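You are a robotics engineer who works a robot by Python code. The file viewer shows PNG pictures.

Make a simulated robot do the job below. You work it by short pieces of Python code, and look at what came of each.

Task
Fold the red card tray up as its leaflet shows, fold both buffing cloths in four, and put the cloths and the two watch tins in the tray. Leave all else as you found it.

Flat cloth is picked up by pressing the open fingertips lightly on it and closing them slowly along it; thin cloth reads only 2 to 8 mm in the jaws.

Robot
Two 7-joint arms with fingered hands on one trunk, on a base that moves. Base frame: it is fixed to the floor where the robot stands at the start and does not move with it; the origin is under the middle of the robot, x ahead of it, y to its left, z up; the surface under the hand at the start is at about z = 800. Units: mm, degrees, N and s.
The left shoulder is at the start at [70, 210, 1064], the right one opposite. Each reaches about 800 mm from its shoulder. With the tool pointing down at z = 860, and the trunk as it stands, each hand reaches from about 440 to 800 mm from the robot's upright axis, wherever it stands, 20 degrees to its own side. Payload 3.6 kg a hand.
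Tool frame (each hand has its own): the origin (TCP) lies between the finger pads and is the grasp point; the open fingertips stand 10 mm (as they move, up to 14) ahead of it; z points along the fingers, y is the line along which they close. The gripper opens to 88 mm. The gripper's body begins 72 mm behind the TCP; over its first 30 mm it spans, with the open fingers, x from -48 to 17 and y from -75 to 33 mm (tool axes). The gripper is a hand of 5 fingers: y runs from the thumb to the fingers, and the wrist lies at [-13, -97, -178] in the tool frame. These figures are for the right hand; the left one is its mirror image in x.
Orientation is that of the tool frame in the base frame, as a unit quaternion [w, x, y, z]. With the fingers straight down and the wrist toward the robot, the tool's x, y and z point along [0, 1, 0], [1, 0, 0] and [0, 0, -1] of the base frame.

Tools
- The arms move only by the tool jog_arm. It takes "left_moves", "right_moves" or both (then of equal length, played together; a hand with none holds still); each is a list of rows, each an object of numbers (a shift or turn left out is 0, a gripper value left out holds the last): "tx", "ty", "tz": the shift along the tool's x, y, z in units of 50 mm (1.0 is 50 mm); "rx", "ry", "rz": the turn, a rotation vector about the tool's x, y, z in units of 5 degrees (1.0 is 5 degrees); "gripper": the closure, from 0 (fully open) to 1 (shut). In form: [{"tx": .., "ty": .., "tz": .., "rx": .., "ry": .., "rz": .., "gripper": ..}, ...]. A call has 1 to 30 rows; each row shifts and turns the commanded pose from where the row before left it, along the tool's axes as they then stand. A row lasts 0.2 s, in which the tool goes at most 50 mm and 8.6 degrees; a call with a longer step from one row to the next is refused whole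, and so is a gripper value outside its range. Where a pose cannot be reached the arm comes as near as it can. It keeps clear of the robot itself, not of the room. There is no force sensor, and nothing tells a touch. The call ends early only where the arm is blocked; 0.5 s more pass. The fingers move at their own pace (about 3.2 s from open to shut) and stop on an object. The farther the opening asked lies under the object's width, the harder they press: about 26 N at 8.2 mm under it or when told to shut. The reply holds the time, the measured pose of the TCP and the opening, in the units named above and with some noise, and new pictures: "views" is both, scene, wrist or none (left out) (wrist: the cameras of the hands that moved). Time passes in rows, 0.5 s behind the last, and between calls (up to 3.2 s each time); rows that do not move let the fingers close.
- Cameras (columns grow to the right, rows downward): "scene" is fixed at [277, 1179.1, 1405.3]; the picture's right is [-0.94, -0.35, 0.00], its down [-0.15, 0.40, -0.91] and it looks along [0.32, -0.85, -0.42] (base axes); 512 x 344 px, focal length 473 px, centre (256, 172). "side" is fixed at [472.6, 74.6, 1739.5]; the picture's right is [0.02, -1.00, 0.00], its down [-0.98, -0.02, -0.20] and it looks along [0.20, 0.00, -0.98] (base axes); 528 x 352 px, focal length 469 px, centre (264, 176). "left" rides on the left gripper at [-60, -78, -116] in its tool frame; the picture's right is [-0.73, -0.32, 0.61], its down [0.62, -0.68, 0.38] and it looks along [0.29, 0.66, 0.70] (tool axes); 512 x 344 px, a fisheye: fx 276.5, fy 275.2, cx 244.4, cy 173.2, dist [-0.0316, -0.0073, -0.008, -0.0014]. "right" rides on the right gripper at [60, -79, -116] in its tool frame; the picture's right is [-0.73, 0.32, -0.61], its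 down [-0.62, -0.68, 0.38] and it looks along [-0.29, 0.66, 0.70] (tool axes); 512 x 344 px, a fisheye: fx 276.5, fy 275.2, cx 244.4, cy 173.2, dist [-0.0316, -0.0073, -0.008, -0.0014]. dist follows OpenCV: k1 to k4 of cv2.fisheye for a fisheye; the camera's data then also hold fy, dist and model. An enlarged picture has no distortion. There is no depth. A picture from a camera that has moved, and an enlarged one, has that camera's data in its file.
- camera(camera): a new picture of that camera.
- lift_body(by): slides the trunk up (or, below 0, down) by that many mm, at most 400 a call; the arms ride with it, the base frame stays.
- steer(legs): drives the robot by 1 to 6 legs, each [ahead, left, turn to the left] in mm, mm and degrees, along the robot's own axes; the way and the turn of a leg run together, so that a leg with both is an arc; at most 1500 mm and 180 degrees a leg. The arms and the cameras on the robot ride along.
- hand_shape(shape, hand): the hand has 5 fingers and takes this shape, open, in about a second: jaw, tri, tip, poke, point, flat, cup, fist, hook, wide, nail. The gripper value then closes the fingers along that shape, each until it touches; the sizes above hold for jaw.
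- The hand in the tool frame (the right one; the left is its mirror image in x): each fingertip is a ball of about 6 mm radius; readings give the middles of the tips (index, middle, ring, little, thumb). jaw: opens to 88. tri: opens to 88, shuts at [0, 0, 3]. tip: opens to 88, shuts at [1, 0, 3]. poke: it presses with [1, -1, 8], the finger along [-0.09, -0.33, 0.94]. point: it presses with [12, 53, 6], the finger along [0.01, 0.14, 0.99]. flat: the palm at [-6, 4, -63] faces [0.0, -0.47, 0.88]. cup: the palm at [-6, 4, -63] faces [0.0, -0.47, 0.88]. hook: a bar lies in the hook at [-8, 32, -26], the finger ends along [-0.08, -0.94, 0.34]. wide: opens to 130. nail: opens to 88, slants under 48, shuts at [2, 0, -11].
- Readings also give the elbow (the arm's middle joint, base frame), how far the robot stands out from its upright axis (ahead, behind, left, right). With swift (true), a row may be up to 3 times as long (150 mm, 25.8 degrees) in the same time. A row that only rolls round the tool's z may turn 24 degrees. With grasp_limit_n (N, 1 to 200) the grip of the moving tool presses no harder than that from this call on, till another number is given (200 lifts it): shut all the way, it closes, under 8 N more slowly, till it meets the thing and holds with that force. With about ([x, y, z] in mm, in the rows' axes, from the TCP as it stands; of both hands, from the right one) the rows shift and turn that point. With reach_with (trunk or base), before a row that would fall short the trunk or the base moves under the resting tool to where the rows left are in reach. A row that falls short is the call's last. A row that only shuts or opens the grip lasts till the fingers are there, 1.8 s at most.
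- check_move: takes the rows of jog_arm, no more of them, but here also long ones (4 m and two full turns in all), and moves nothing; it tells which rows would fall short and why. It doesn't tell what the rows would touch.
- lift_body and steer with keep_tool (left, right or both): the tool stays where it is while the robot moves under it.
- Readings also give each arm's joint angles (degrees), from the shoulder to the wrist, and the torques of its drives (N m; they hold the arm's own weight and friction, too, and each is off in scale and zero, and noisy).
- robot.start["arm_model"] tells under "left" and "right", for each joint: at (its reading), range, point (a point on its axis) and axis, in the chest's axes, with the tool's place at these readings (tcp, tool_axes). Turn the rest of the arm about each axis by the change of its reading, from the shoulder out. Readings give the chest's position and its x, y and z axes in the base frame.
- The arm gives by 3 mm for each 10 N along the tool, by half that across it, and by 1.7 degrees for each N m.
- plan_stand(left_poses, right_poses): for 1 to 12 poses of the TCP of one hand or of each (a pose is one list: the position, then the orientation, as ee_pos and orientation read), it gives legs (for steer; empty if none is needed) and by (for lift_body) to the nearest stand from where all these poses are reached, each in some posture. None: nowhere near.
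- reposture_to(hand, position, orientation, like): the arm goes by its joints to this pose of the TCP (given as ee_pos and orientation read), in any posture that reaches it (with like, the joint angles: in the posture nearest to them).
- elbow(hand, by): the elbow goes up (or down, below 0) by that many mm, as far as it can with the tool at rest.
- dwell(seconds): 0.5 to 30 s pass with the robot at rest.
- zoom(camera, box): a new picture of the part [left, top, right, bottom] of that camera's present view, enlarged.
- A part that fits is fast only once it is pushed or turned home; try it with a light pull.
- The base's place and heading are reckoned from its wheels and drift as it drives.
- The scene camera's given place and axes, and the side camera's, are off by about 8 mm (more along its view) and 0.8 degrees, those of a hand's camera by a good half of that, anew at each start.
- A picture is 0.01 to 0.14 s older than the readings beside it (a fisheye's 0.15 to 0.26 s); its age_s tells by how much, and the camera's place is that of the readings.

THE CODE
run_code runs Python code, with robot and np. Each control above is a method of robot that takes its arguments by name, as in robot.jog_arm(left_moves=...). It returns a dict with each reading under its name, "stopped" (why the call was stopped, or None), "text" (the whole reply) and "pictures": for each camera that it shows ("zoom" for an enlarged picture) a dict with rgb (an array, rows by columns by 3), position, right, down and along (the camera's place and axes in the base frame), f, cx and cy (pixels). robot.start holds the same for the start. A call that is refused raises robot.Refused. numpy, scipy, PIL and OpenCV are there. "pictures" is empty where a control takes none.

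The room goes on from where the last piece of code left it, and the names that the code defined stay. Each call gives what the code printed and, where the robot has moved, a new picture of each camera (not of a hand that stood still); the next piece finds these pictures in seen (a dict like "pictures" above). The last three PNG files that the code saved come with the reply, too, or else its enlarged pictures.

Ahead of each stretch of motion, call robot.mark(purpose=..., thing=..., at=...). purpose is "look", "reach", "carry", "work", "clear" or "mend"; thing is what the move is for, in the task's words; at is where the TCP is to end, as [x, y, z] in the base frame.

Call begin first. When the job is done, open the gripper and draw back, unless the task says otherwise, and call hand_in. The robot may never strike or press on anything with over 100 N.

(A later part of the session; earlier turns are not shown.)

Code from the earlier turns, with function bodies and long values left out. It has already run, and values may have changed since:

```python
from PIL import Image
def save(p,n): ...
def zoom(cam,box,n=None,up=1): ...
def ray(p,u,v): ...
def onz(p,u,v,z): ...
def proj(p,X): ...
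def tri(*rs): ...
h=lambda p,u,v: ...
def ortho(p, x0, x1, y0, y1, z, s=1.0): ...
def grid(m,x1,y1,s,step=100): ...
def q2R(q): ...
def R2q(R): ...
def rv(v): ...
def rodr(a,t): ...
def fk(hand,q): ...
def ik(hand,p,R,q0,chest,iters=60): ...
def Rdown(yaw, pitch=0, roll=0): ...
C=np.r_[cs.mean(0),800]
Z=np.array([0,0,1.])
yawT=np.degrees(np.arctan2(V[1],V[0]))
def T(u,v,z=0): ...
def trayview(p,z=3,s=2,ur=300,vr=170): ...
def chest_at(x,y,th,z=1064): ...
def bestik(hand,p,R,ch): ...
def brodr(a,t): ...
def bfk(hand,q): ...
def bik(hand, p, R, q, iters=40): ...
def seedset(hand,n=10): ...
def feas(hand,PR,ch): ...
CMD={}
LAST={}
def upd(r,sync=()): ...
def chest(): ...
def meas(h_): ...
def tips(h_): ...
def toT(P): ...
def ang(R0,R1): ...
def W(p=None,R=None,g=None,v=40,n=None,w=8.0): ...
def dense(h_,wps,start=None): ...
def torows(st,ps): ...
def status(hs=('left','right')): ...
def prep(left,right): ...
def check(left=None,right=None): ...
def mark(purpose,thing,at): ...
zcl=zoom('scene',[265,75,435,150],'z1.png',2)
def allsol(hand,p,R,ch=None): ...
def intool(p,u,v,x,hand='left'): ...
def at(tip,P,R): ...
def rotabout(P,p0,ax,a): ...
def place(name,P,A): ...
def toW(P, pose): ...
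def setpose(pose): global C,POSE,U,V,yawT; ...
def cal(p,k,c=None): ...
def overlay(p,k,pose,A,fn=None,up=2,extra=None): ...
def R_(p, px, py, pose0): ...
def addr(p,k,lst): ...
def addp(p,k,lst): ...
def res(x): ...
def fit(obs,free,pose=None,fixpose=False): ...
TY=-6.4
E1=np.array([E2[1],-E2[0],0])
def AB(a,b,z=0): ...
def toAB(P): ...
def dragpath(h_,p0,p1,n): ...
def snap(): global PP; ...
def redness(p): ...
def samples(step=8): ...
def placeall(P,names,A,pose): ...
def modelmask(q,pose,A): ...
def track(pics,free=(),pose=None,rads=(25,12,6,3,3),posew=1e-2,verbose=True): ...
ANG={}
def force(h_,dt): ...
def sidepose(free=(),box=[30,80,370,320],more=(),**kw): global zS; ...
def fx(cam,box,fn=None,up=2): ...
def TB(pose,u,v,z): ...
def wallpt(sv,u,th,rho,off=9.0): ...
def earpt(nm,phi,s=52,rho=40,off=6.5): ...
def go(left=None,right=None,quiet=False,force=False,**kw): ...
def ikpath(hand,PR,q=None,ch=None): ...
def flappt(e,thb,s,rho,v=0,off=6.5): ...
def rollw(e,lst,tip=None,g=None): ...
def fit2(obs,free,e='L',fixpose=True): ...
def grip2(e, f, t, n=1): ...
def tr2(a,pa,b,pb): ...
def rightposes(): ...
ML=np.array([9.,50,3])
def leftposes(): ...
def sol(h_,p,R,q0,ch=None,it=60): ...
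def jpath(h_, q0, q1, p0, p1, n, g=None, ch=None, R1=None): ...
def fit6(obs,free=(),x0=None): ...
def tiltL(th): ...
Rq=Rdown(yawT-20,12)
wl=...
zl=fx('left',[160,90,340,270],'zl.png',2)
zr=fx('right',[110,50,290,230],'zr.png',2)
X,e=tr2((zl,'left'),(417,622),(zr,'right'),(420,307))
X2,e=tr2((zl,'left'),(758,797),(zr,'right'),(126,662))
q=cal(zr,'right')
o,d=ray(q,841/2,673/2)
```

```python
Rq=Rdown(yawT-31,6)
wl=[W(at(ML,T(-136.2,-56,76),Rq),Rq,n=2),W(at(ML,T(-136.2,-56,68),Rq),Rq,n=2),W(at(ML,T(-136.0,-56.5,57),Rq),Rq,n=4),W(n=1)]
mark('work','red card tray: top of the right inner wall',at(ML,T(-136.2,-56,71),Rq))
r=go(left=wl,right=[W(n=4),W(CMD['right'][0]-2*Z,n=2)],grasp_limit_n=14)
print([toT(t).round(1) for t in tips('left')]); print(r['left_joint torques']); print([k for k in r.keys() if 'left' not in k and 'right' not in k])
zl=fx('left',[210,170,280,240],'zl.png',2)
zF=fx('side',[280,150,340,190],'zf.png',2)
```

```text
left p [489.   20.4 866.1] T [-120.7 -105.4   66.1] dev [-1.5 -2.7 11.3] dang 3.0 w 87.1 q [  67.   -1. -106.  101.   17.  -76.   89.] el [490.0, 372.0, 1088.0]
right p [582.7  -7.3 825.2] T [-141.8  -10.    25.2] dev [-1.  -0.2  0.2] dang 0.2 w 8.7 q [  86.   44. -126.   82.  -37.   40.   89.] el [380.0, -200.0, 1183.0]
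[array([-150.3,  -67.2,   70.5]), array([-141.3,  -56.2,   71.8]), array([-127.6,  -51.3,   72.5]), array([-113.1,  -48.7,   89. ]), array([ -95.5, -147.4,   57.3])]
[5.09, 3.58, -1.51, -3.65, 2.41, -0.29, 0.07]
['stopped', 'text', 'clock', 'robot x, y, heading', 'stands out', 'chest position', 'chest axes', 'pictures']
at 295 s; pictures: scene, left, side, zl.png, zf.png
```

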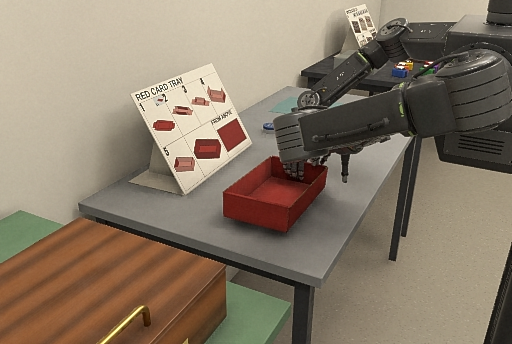

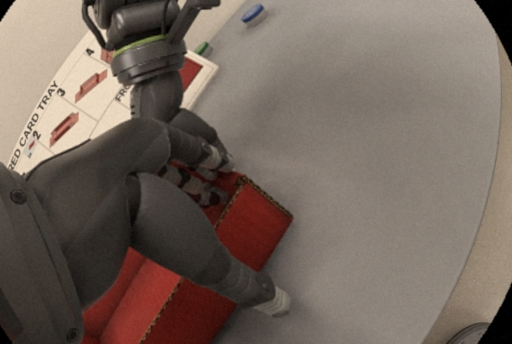

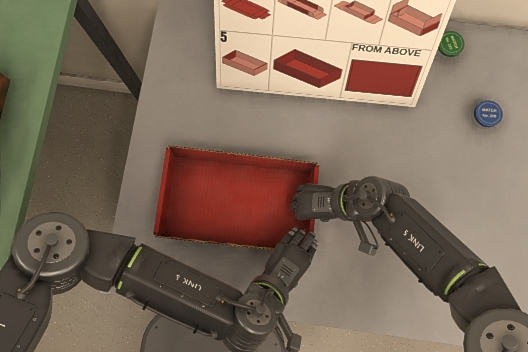

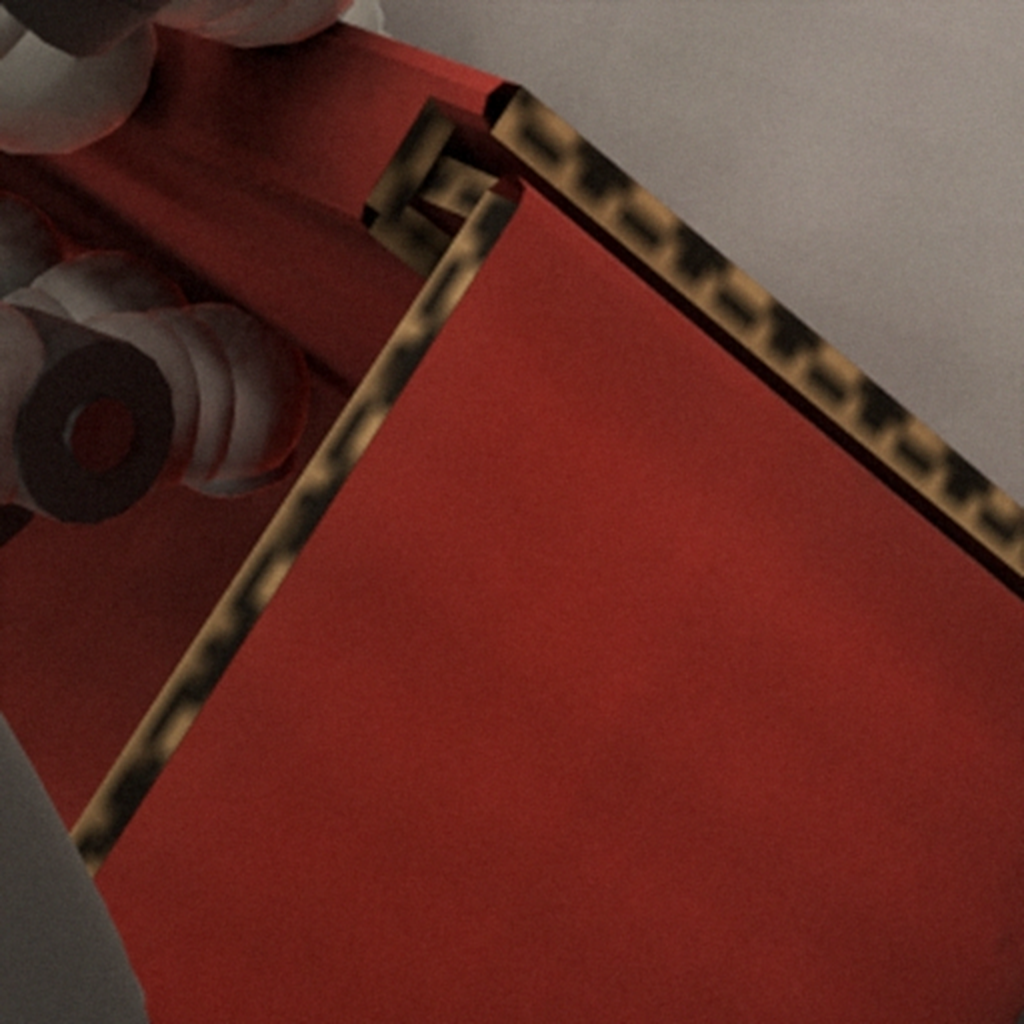

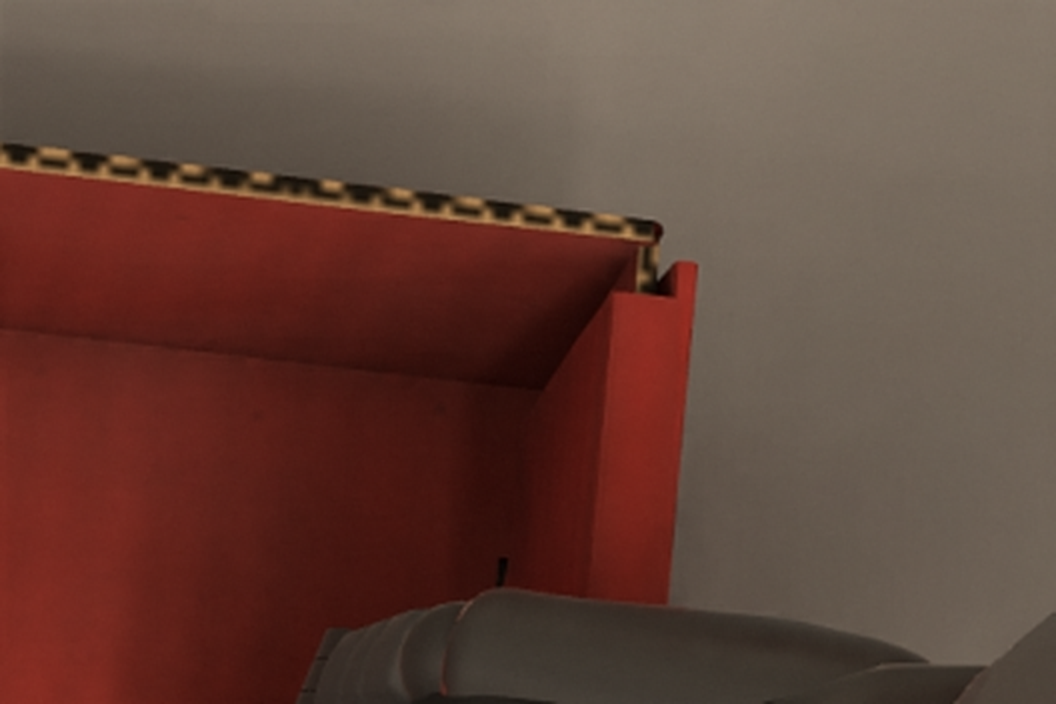

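```python
wl=[W(at(ML,T(-136.2,-56,71),Rq),Rq,n=3),W(at(ML,T(-136,-56,90),Rq),Rq,n=2),W(at(ML,T(-90,-62,125),Rq),Rq,n=2),W(at(ML,T(10,-75,150),Rq),Rq,n=3)]
mark('clear','red card tray',wl[-1]['p'])
r=go(left=wl,right=[W(n=4),W(T(-139.5,-9,28),g=0.72,n=3),W(n=3)])
print([toT(t).round(1) for t in tips('right')])
zF=fx('side',[140,125,350,265],'zf.png',2)
zl=fx('left',[170,20,400,200],'zl.png',2)
zc=fx('scene',[205,140,345,245],'zc.png',2)
```

```text
left p [482.9 167.9 948.4] T [  26.  -121.8  148.4] dev [ 0.6 -2.1  0.6] dang 0.2 w 87.1 q [  98.   18. -120.  136.   29.  -73.  108.] el [523.0, 474.0, 1244.0]
right p [584.   -5.6 827.8] T [-140.    -8.8   27.8] dev [ 0.2 -0.5 -0.2] dang 0.3 w 23.2 q [  88.   44. -128.   84.  -36.   38.   89.] el [381.0, -200.0, 1190.0]
[array([-122. ,  -14.3,   24.7]), array([-122.3,    1.1,   25.7]), array([-121.3,   14.1,   26.3]), array([-118.8,   27.9,   38.8]), array([-158.6,   -9. ,   24.4])]
at 298 s; pictures: scene, right, left, side, zf.png, zl.png, zc.png
```

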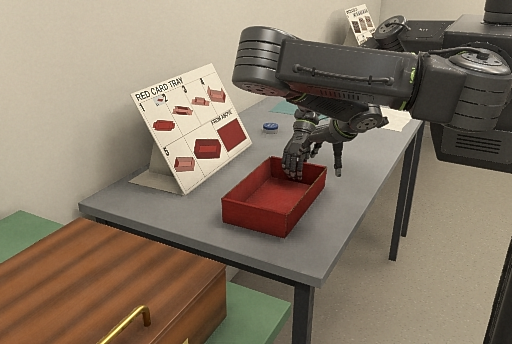

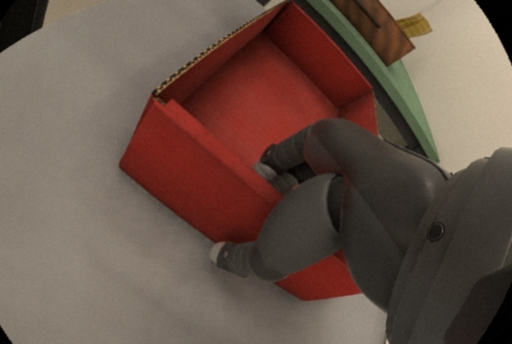

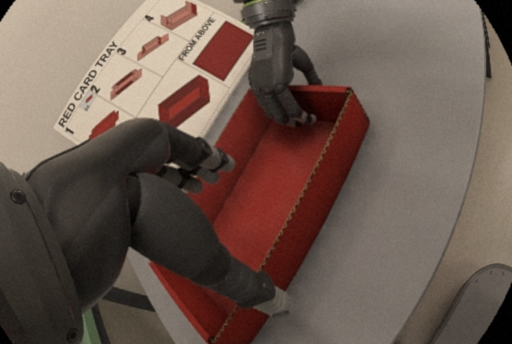

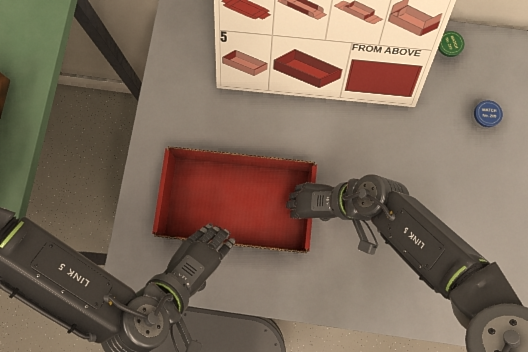

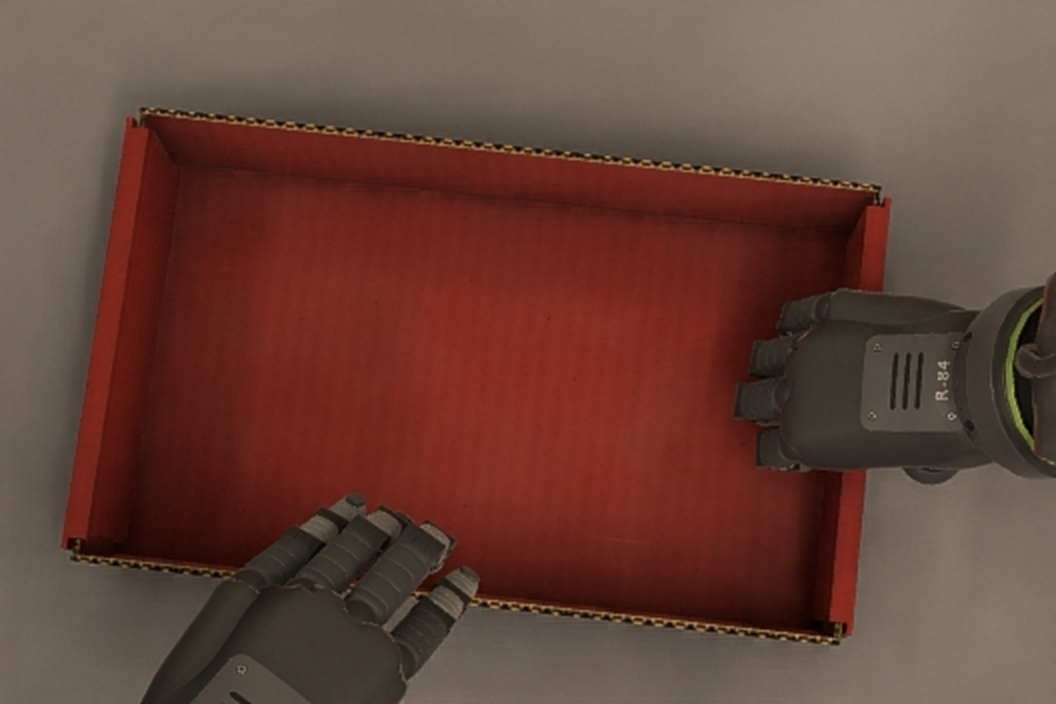

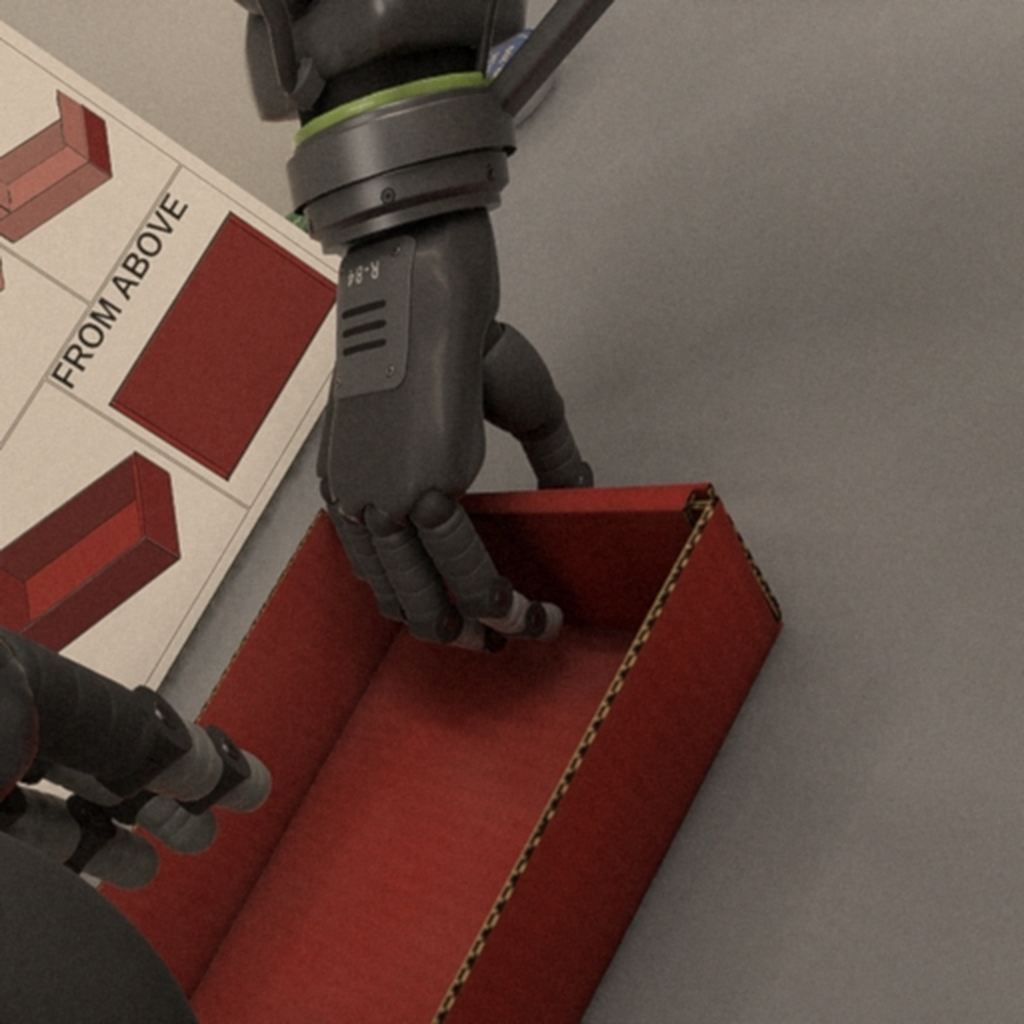

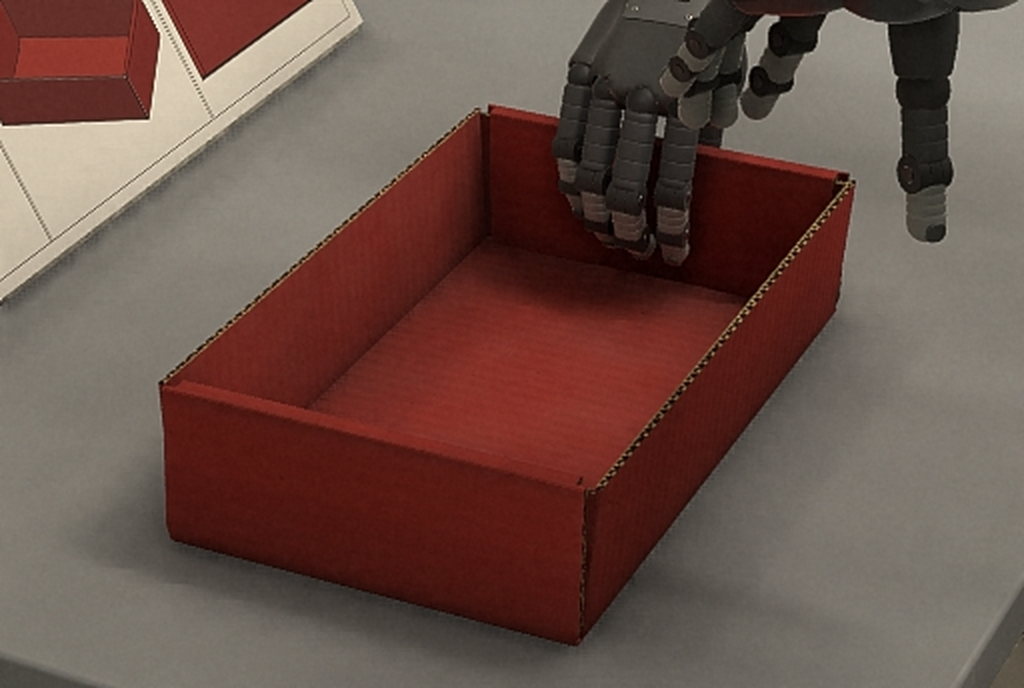

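```python
print(zcl['position'],zcl['rgb'].shape)
Image.fromarray(zcl['rgb']).resize((zcl['rgb'].shape[1]*2,zcl['rgb'].shape[0]*2),Image.LANCZOS).save('zcl.png')
zt=fx('side',[420,10,528,140],'zt.png',2)
zc=fx('scene',[250,75,440,150],'zc.png',2)
```

```text
[ 277.  1179.1 1405.3] (344, 512, 3)
at 298 s; pictures: zcl.png, zt.png, zc.png
```

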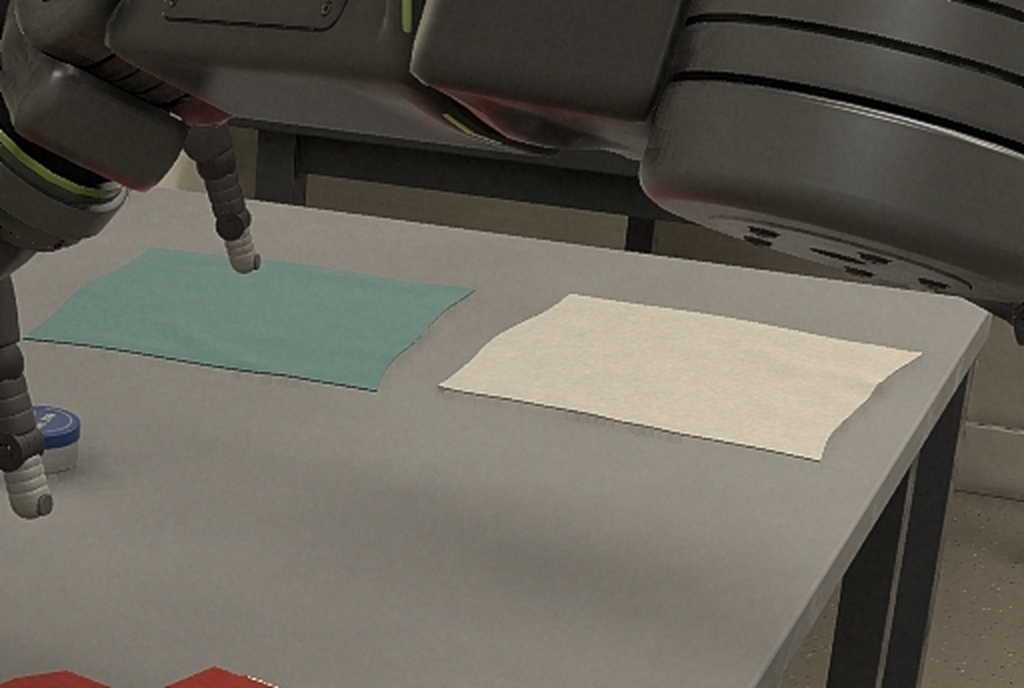

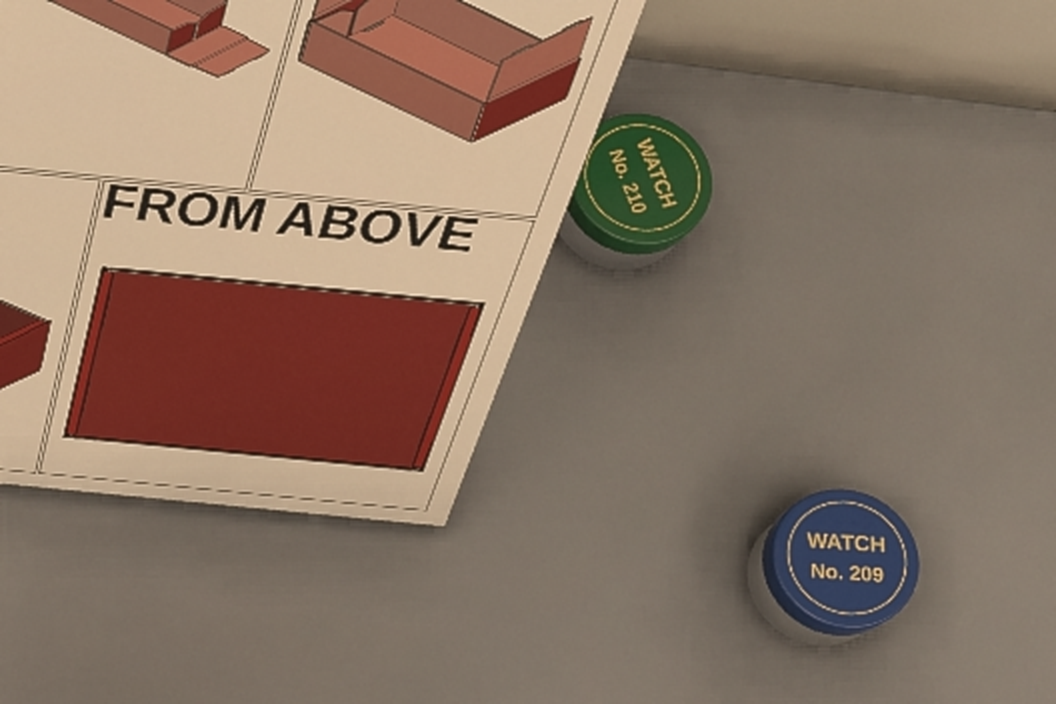

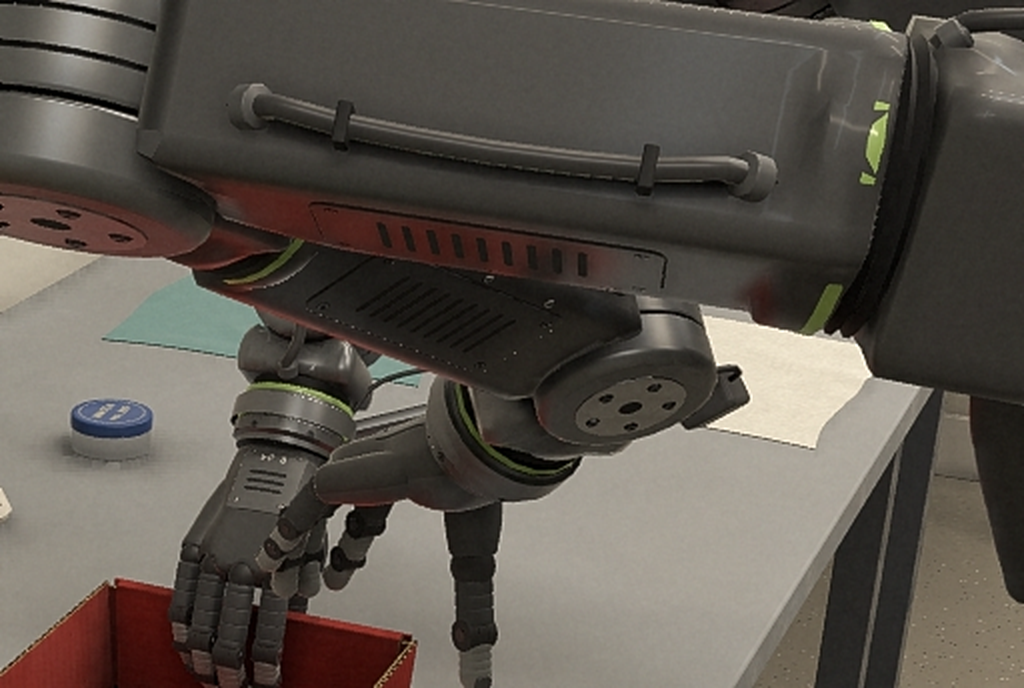

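```python
def pz(p,k,px,z=800,up=2):
    o,d=ray(cal(p,k),px[0]/up,px[1]/up); return o+d*(z-o[2])/d[2]
CL={}
for nm,pts in {'teal':[(380,390),(476,290),(148,248),(26,338)],'cream':[(820,460),(923,354),(569,294),(438,386)]}.items():
    P=np.array([pz(zcl,'scene',p_,801) for p_ in pts]); CL[nm]=P
    print(nm,P[:,:2].round().tolist(),toAB(P)[:,:2].round().tolist(),[round(np.linalg.norm(P[i]-P[(i+1)%4])) for i in range(4)])
for px in[(991,314),(950,294),(700,259),(200,194),(880,470),(760,670)]: print(px,toAB(pz(zcl,'scene',px)).round())
X,e=tr2((zt,'side'),(847,557),(zc,'scene'),(112,412)); print('blue top',X.round(1),toAB(X).round(1),e); TB=X
print('green top',toAB(pz(zt,'side',(647,178),X[2])).round(1))
print('blue dia',np.linalg.norm(pz(zt,'side',(775,557),X[2])-pz(zt,'side',(919,560),X[2])),'green',np.linalg.norm(pz(zt,'side',(647,113),X[2])-pz(zt,'side',(647,243),X[2])))
print('back edge',toAB(pz(zt,'side',(900,92))),'leaflet corner',toAB(pz(zt,'side',(446,526),805)))
obs=[(zF,'side','wF',(142.5,143.5,1.5),(143,112)),(zF,'side','wF',(-142.5,143.5,1.5),(880,189)),(zF,'side','wN',(142.5,-143.5,1.5),(73,556)),(zF,'side','wN',(-142.5,-143.5,1.5),(838,640))]
ANG.update(oR=90,sR=90,iR=90,eRF=90,eRN=90); fit(obs,[]); print(toAB(C))
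```

```text
teal [[636.0, -587.0], [623.0, -836.0], [877.0, -850.0], [888.0, -604.0]] [[952.0, 324.0], [1200.0, 338.0], [1186.0, 592.0], [941.0, 575.0]] [249, 254, 246, 252]
cream [[355.0, -558.0], [310.0, -802.0], [558.0, -851.0], [603.0, -610.0]] [[955.0, 41.0], [1202.0, 23.0], [1223.0, 276.0], [978.0, 293.0]] [248, 253, 246, 253]
(991, 314) [1324.   -3.    0.]
(950, 294) [1361.   32.    0.]
(700, 259) [1364.  215.    0.]
(200, 194) [1355.  619.    0.]
(880, 470) [957.   5.   0.]
(760, 670) [623.   2.   0.]
blue top [ 802.2 -373.7  827. ] [721.4 464.5  27. ] [np.float64(0.7628439860288329), np.float64(0.7628439860289485)]
green top [637.7 608.3  27. ]
blue dia 54.24114507563441 green 54.93529628389121
back edge [746.4 675.3   0. ] leaflet corner [577.1 464.1   5. ]
pose [604.7 134.9  -4.8] {} res [1.4 0.7 0.8 1.2]
[238.  211.5   0. ]
at 298 s; pictures: none, as the robot has not moved
```

```python
def base_ch(a,b,z,th=TY):
    P=AB(a,b); return chest_at(P[0],P[1],th,z)
bs=[45,100,170,270,350,440,500,560]
print('b of TCP',bs)
for yw in(0,45):
  for bb in(-420,-340,-272,-200):
    for z in(1064,1160,1260):
        PR=[(AB(1085+105,b_,8),Rdown(TY+yw,0)) for b_ in bs]
        print('yaw',yw,'base',bb,'z',z,feas('right',PR,base_ch(1085,bb,z))[0].round())
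Image.fromarray(robot.camera(camera='scene')['pictures']['scene']['rgb']).resize((1024,688),Image.BICUBIC).save('sc.png')
zc2=fx('scene',[300,0,512,200],'zc2.png',2)
zl2=fx('left',[330,0,512,344],'zl2.png',2)
```

```text
b of TCP [45, 100, 170, 270, 350, 440, 500, 560]
yaw 0 base -420 z 1064 [  16.   19.   24.   29.  -13. -106. -182. -255.]
yaw 0 base -420 z 1160 [  14.   19.   26.   36.  -37. -122. -194. -276.]
yaw 0 base -420 z 1260 [  14.   15.   20.   26.  -86. -159. -222. -314.]
yaw 0 base -340 z 1064 [   1.   12.   19.   25.   29.  -27.  -91. -156.]
yaw 0 base -340 z 1160 [   6.   12.   18.   28.   36.  -47. -103. -168.]
yaw 0 base -340 z 1260 [  15.   14.   15.   22.   26.  -96. -142. -198.]
yaw 0 base -272 z 1064 [-65. -12.  12.  21.  25.  30. -16. -82.]
yaw 0 base -272 z 1160 [  1.   4.  12.  21.  30.  35. -39. -94.]
yaw 0 base -272 z 1260 [  18.   16.   14.   16.   24.  -24.  -88. -135.]
yaw 0 base -200 z 1064 [-122.  -80.  -14.   16.   21.   26.   29.    9.]
yaw 0 base -200 z 1160 [-40. -10.   4.  14.  21.  32.  37. -27.]
yaw 0 base -200 z 1260 [ 13.  17.  16.  14.  17.  26.  -3. -76.]
yaw 45 base -420 z 1064 [  22.   23.   23.   21.  -55. -164. -209. -278.]
yaw 45 base -420 z 1160 [  29.   26.   23.   25.  -77. -161. -229. -303.]
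yaw 45 base -420 z 1260 [  25.   29.   28.  -28. -103. -198. -263. -320.]
yaw 45 base -340 z 1064 [   5.   17.   23.   24.   21.  -69. -137. -201.]
yaw 45 base -340 z 1160 [  14.   24.   27.   23.   25.  -79. -138. -206.]
yaw 45 base -340 z 1260 [  24.   25.   28.   29.  -28. -113. -177. -241.]
yaw 45 base -272 z 1064 [ -52.    2.   17.   23.   24.   21.  -58. -127.]
yaw 45 base -272 z 1160 [   3.   12.   25.   23.   23.   -5.  -79. -129.]
yaw 45 base -272 z 1260 [  20.   24.   25.   26.   29.  -49. -104. -168.]
yaw 45 base -200 z 1064 [-128.  -70.    2.   23.   23.   23.   21.  -40.]
yaw 45 base -200 z 1160 [-43.  -3.  12.  30.  23.  23.  27. -58.]
yaw 45 base -200 z 1260 [ 12.  18.  24.  25.  27.  31. -37. -93.]
at 298 s; pictures: sc.png, zc2.png, zl2.png
```

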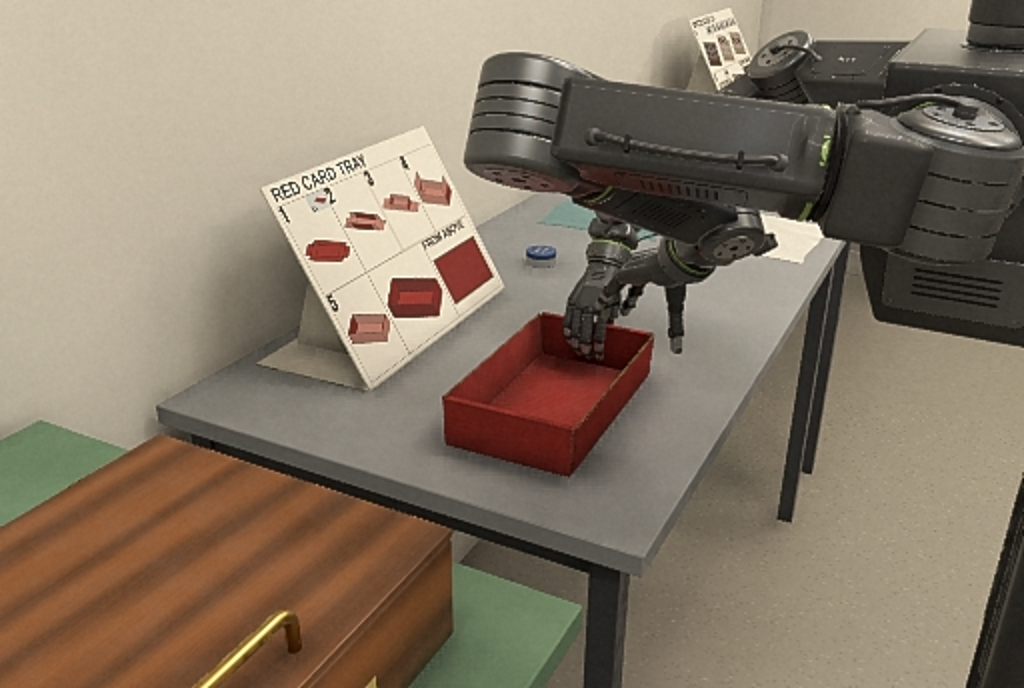

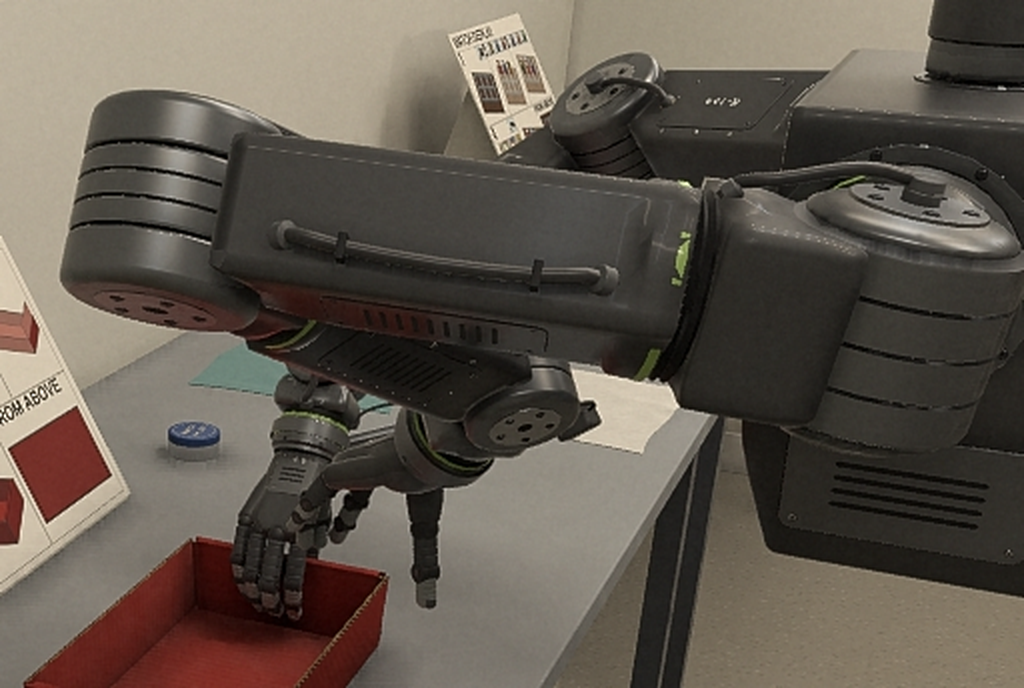

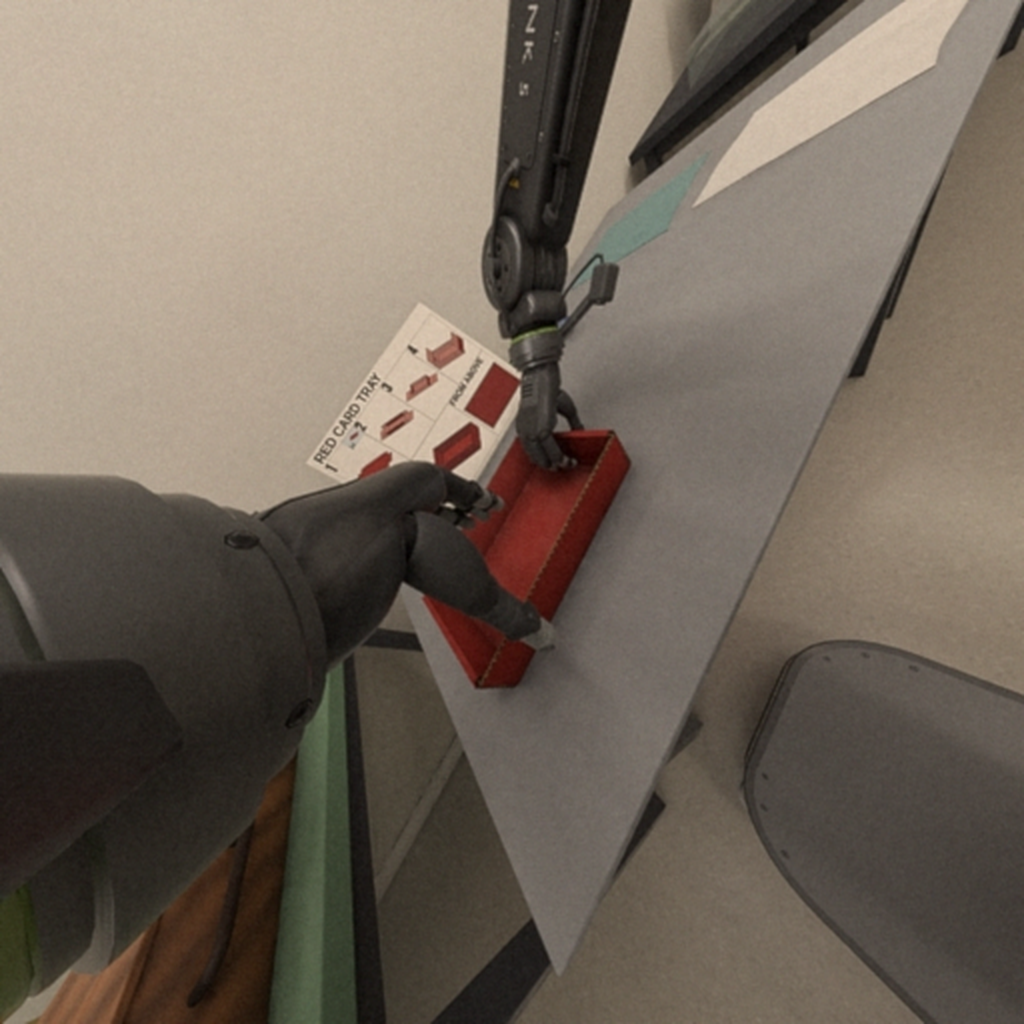

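```python
print(toT(CMD['right'][0]))
p_=T(-141.5,toT(CMD['right'][0])[1],28)
mark('carry','red card tray',p_+492*E1)
go(right=[W(p_,g=0.93,n=3),W(n=1)],grasp_limit_n=16)
r=upd(robot.steer(legs=[[0,-492,0]]),('left','right')); print(r['stopped'],r['robot x, y, heading'],r['clock']); status()
zF=fx('side',[330,110,528,340],'zf.png',2)
zc=fx('scene',[230,70,450,220],'zc.png',2)
```

```text
[-141.2   -9.2   28. ]
right p [583.8  -5.6 827.7] T [-141.7   -9.2   27.7] dev [ 0.  -0.2 -0.3] dang 0.3 w 12.7 q [  88.   44. -128.   84.  -36.   38.   89.] el [381.0, -200.0, 1190.0]
None [68.1, -253.5, -6.7] 303.3
left p [ 425.6 -322.3  948.3] T [-470.5 -140.5  148.3] dev [0. 0. 0.] dang 0.0 w 87.1 q [  98.   18. -120.  136.   29.  -73.  108.] el [466.0, -17.0, 1244.0]
right p [ 526.1 -496.2  827.9] T [-635.4  -25.9   27.9] dev [0. 0. 0.] dang 0.0 w 11.5 q [  88.   44. -128.   84.  -36.   38.   89.] el [323.0, -691.0, 1190.0]
at 303 s; pictures: scene, right, left, side, zf.png, zc.png
```

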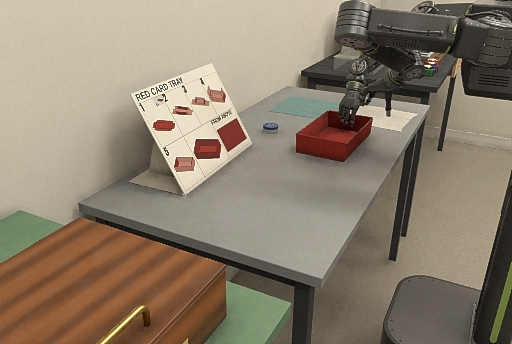

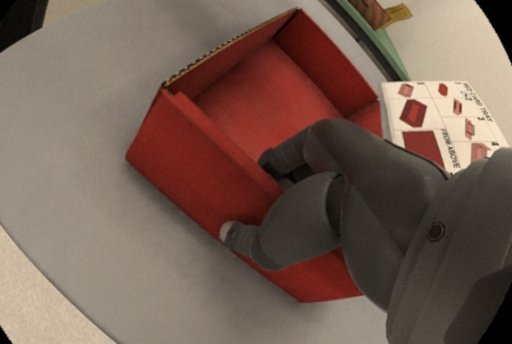

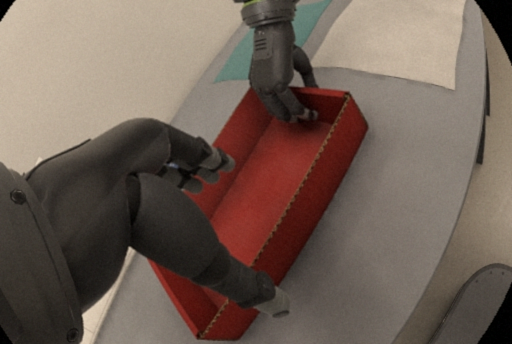

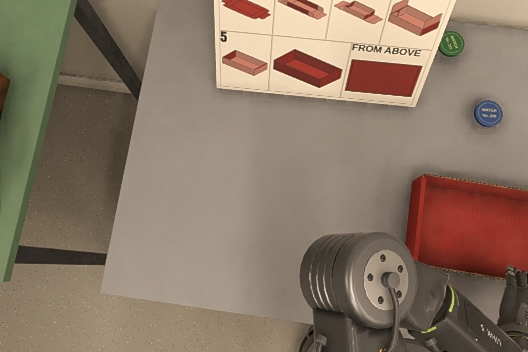

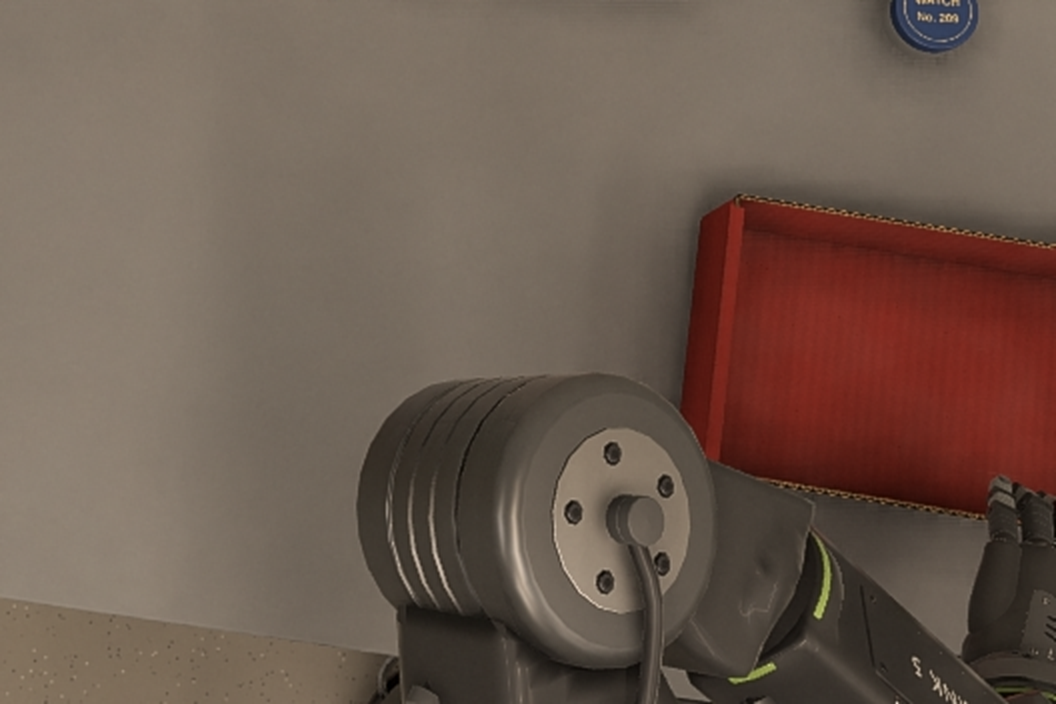

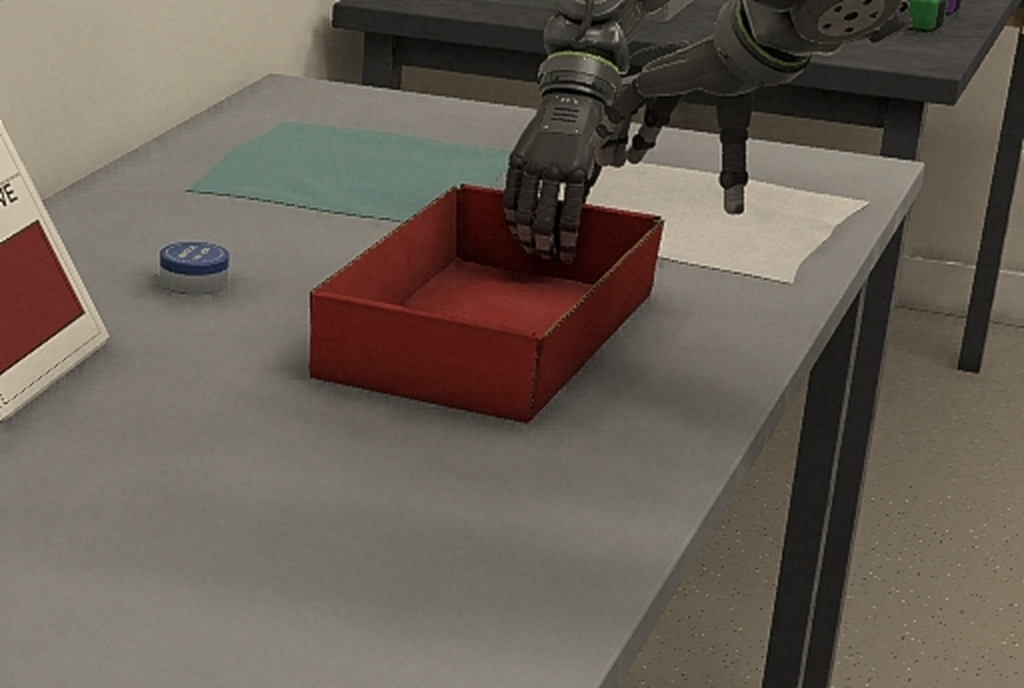

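```python
zl=fx('left',[300,0,480,110],'zl.png',2)
zl2=fx('left',[400,40,480,110],'zl2.png',2)
zc2=fx('scene',[290,0,480,130],'zc2.png',2)
for px in[(955,103),(333,27)]:
    print([toAB(pz(zc,'scene',px,z_)).round().tolist() for z_ in(780,820,860)])
print(toAB(pz(zc,'scene',(968,370),0)))
print(toAB(np.r_[LAST['robot x, y, heading'][:2],0]))
```

```text
[[1668.0, 16.0, -20.0], [1512.0, -0.0, 20.0], [1355.0, -16.0, 60.0]]
[[1661.0, 732.0, -20.0], [1505.0, 669.0, 20.0], [1349.0, 607.0, 60.0]]
[2946.    53.8 -800. ]
[ 683.8 -278.4 -800. ]
at 303 s; pictures: zl.png, zl2.png, zc2.png
```

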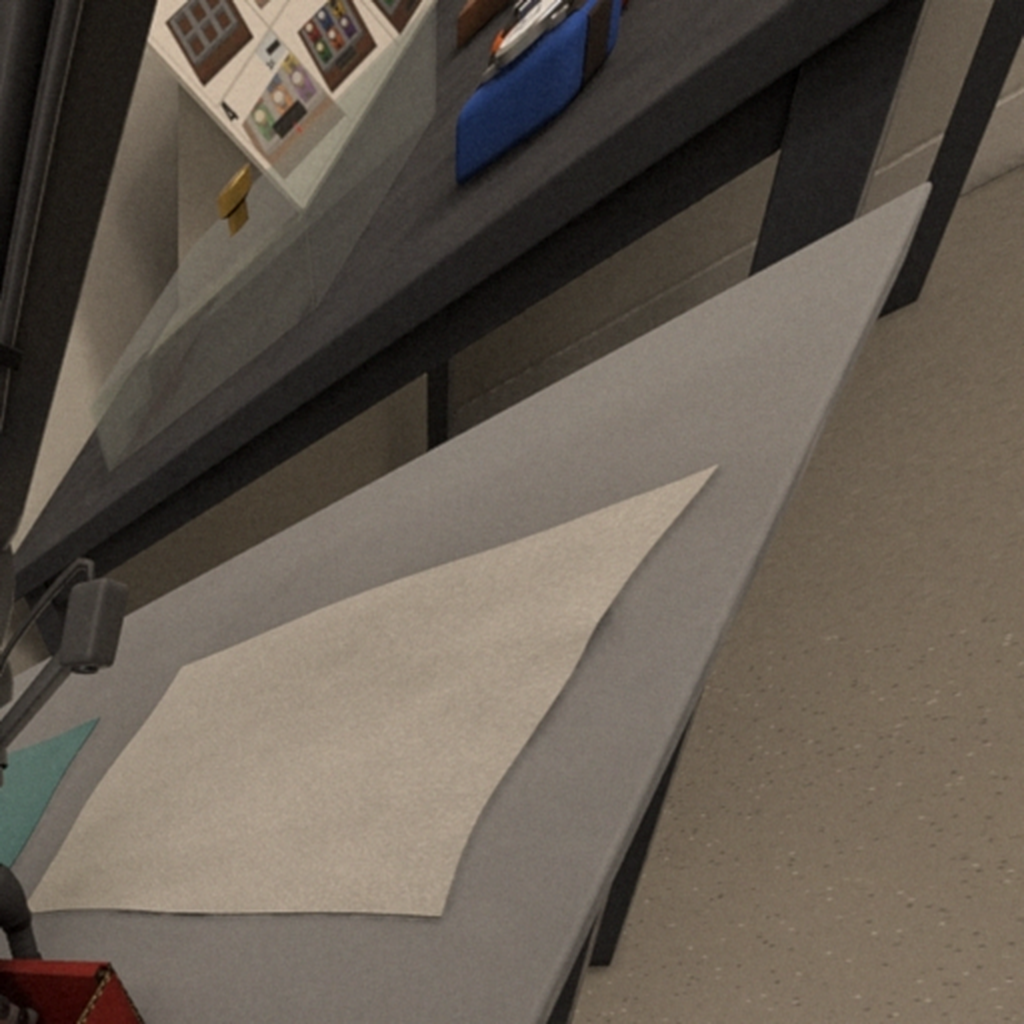

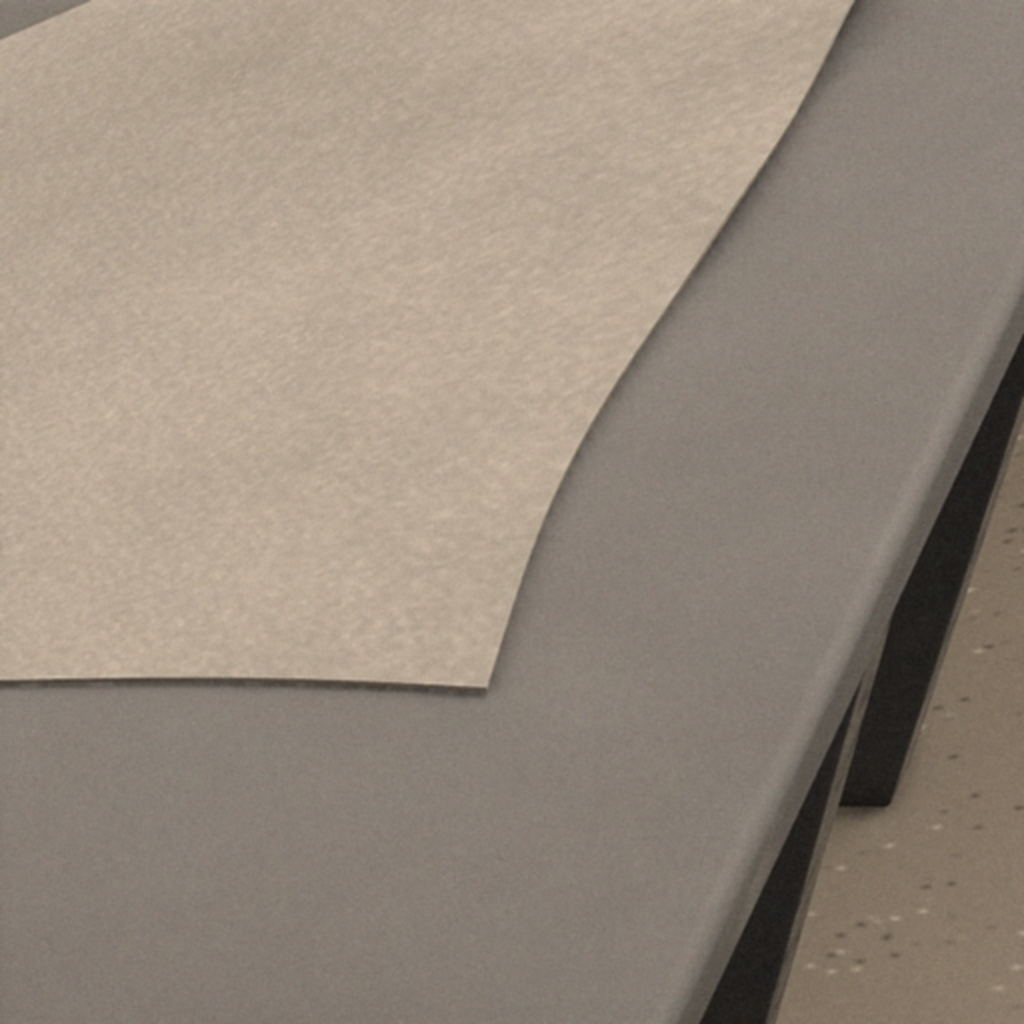

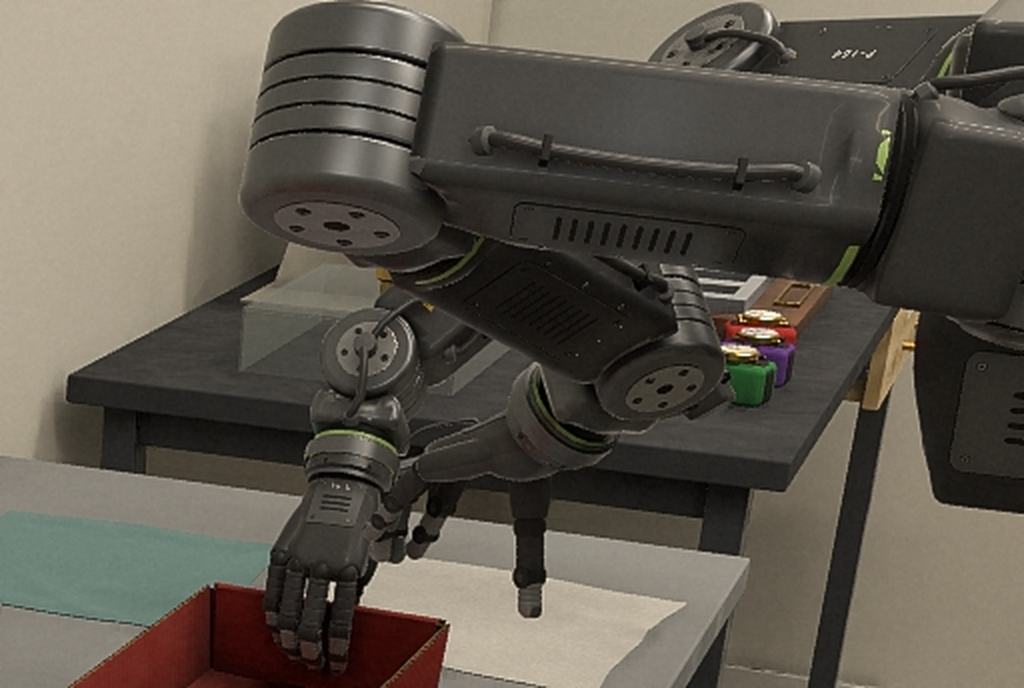

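```python
def tilt(p,R): return None
bx=np.array(LAST['robot x, y, heading']); ab0=toAB(np.r_[bx[:2],0])
tgt=np.array([1078,-288]); dA,dB=tgt-ab0[:2]; print(dA,dB)
R0=Rdown(TY,0)
pr=CMD['right'][0].copy(); Rr0=CMD['right'][1]
pr1=pr+72*Z; prT=AB(1200-dA,240-dB,112); plT=AB(1000-dA,255-dB,112)
qa,_=sol('right',pr1,Rr0,LAST['right_joint angles'],it=6); qb,mg=sol('right',prT,R0,[85,15,-112,90,42,-60,90]); print(qa.round(),qb.round(),mg)
jp,pp=jpath('right',qa,qb,pr1,prT,14,g=0.45,R1=R0)
for w in jp: w['w']=8.5
wr=[W(g=0.7,n=2),W(pr1,g=0.6,n=2)]+jp
wl=[W(n=2),W(plT,R0,g=0.45,n=12)]
r=check(left=wl,right=wr)
```

```text
394.204118248741 -9.586903864027647
[  99.   47. -130.   91.  -38.   42.   97.] [  93.   37. -118.  110.   42.  -60.   93.] 21.15920732227861
18 rows; every row is in reach
left fingertips at the last pose, as now bent (base frame): [[663.0, -248.0, 909.0], [667.0, -235.0, 908.0], [668.0, -221.0, 911.0], [668.0, -208.0, 928.0], [566.0, -233.0, 911.0]]
right fingertips at the last pose, as now bent (base frame): [[590.0, -430.0, 909.0], [589.0, -446.0, 910.0], [587.0, -460.0, 912.0], [585.0, -471.0, 922.0], [573.0, -433.0, 911.0]]
at 303 s; pictures: scene, side
```

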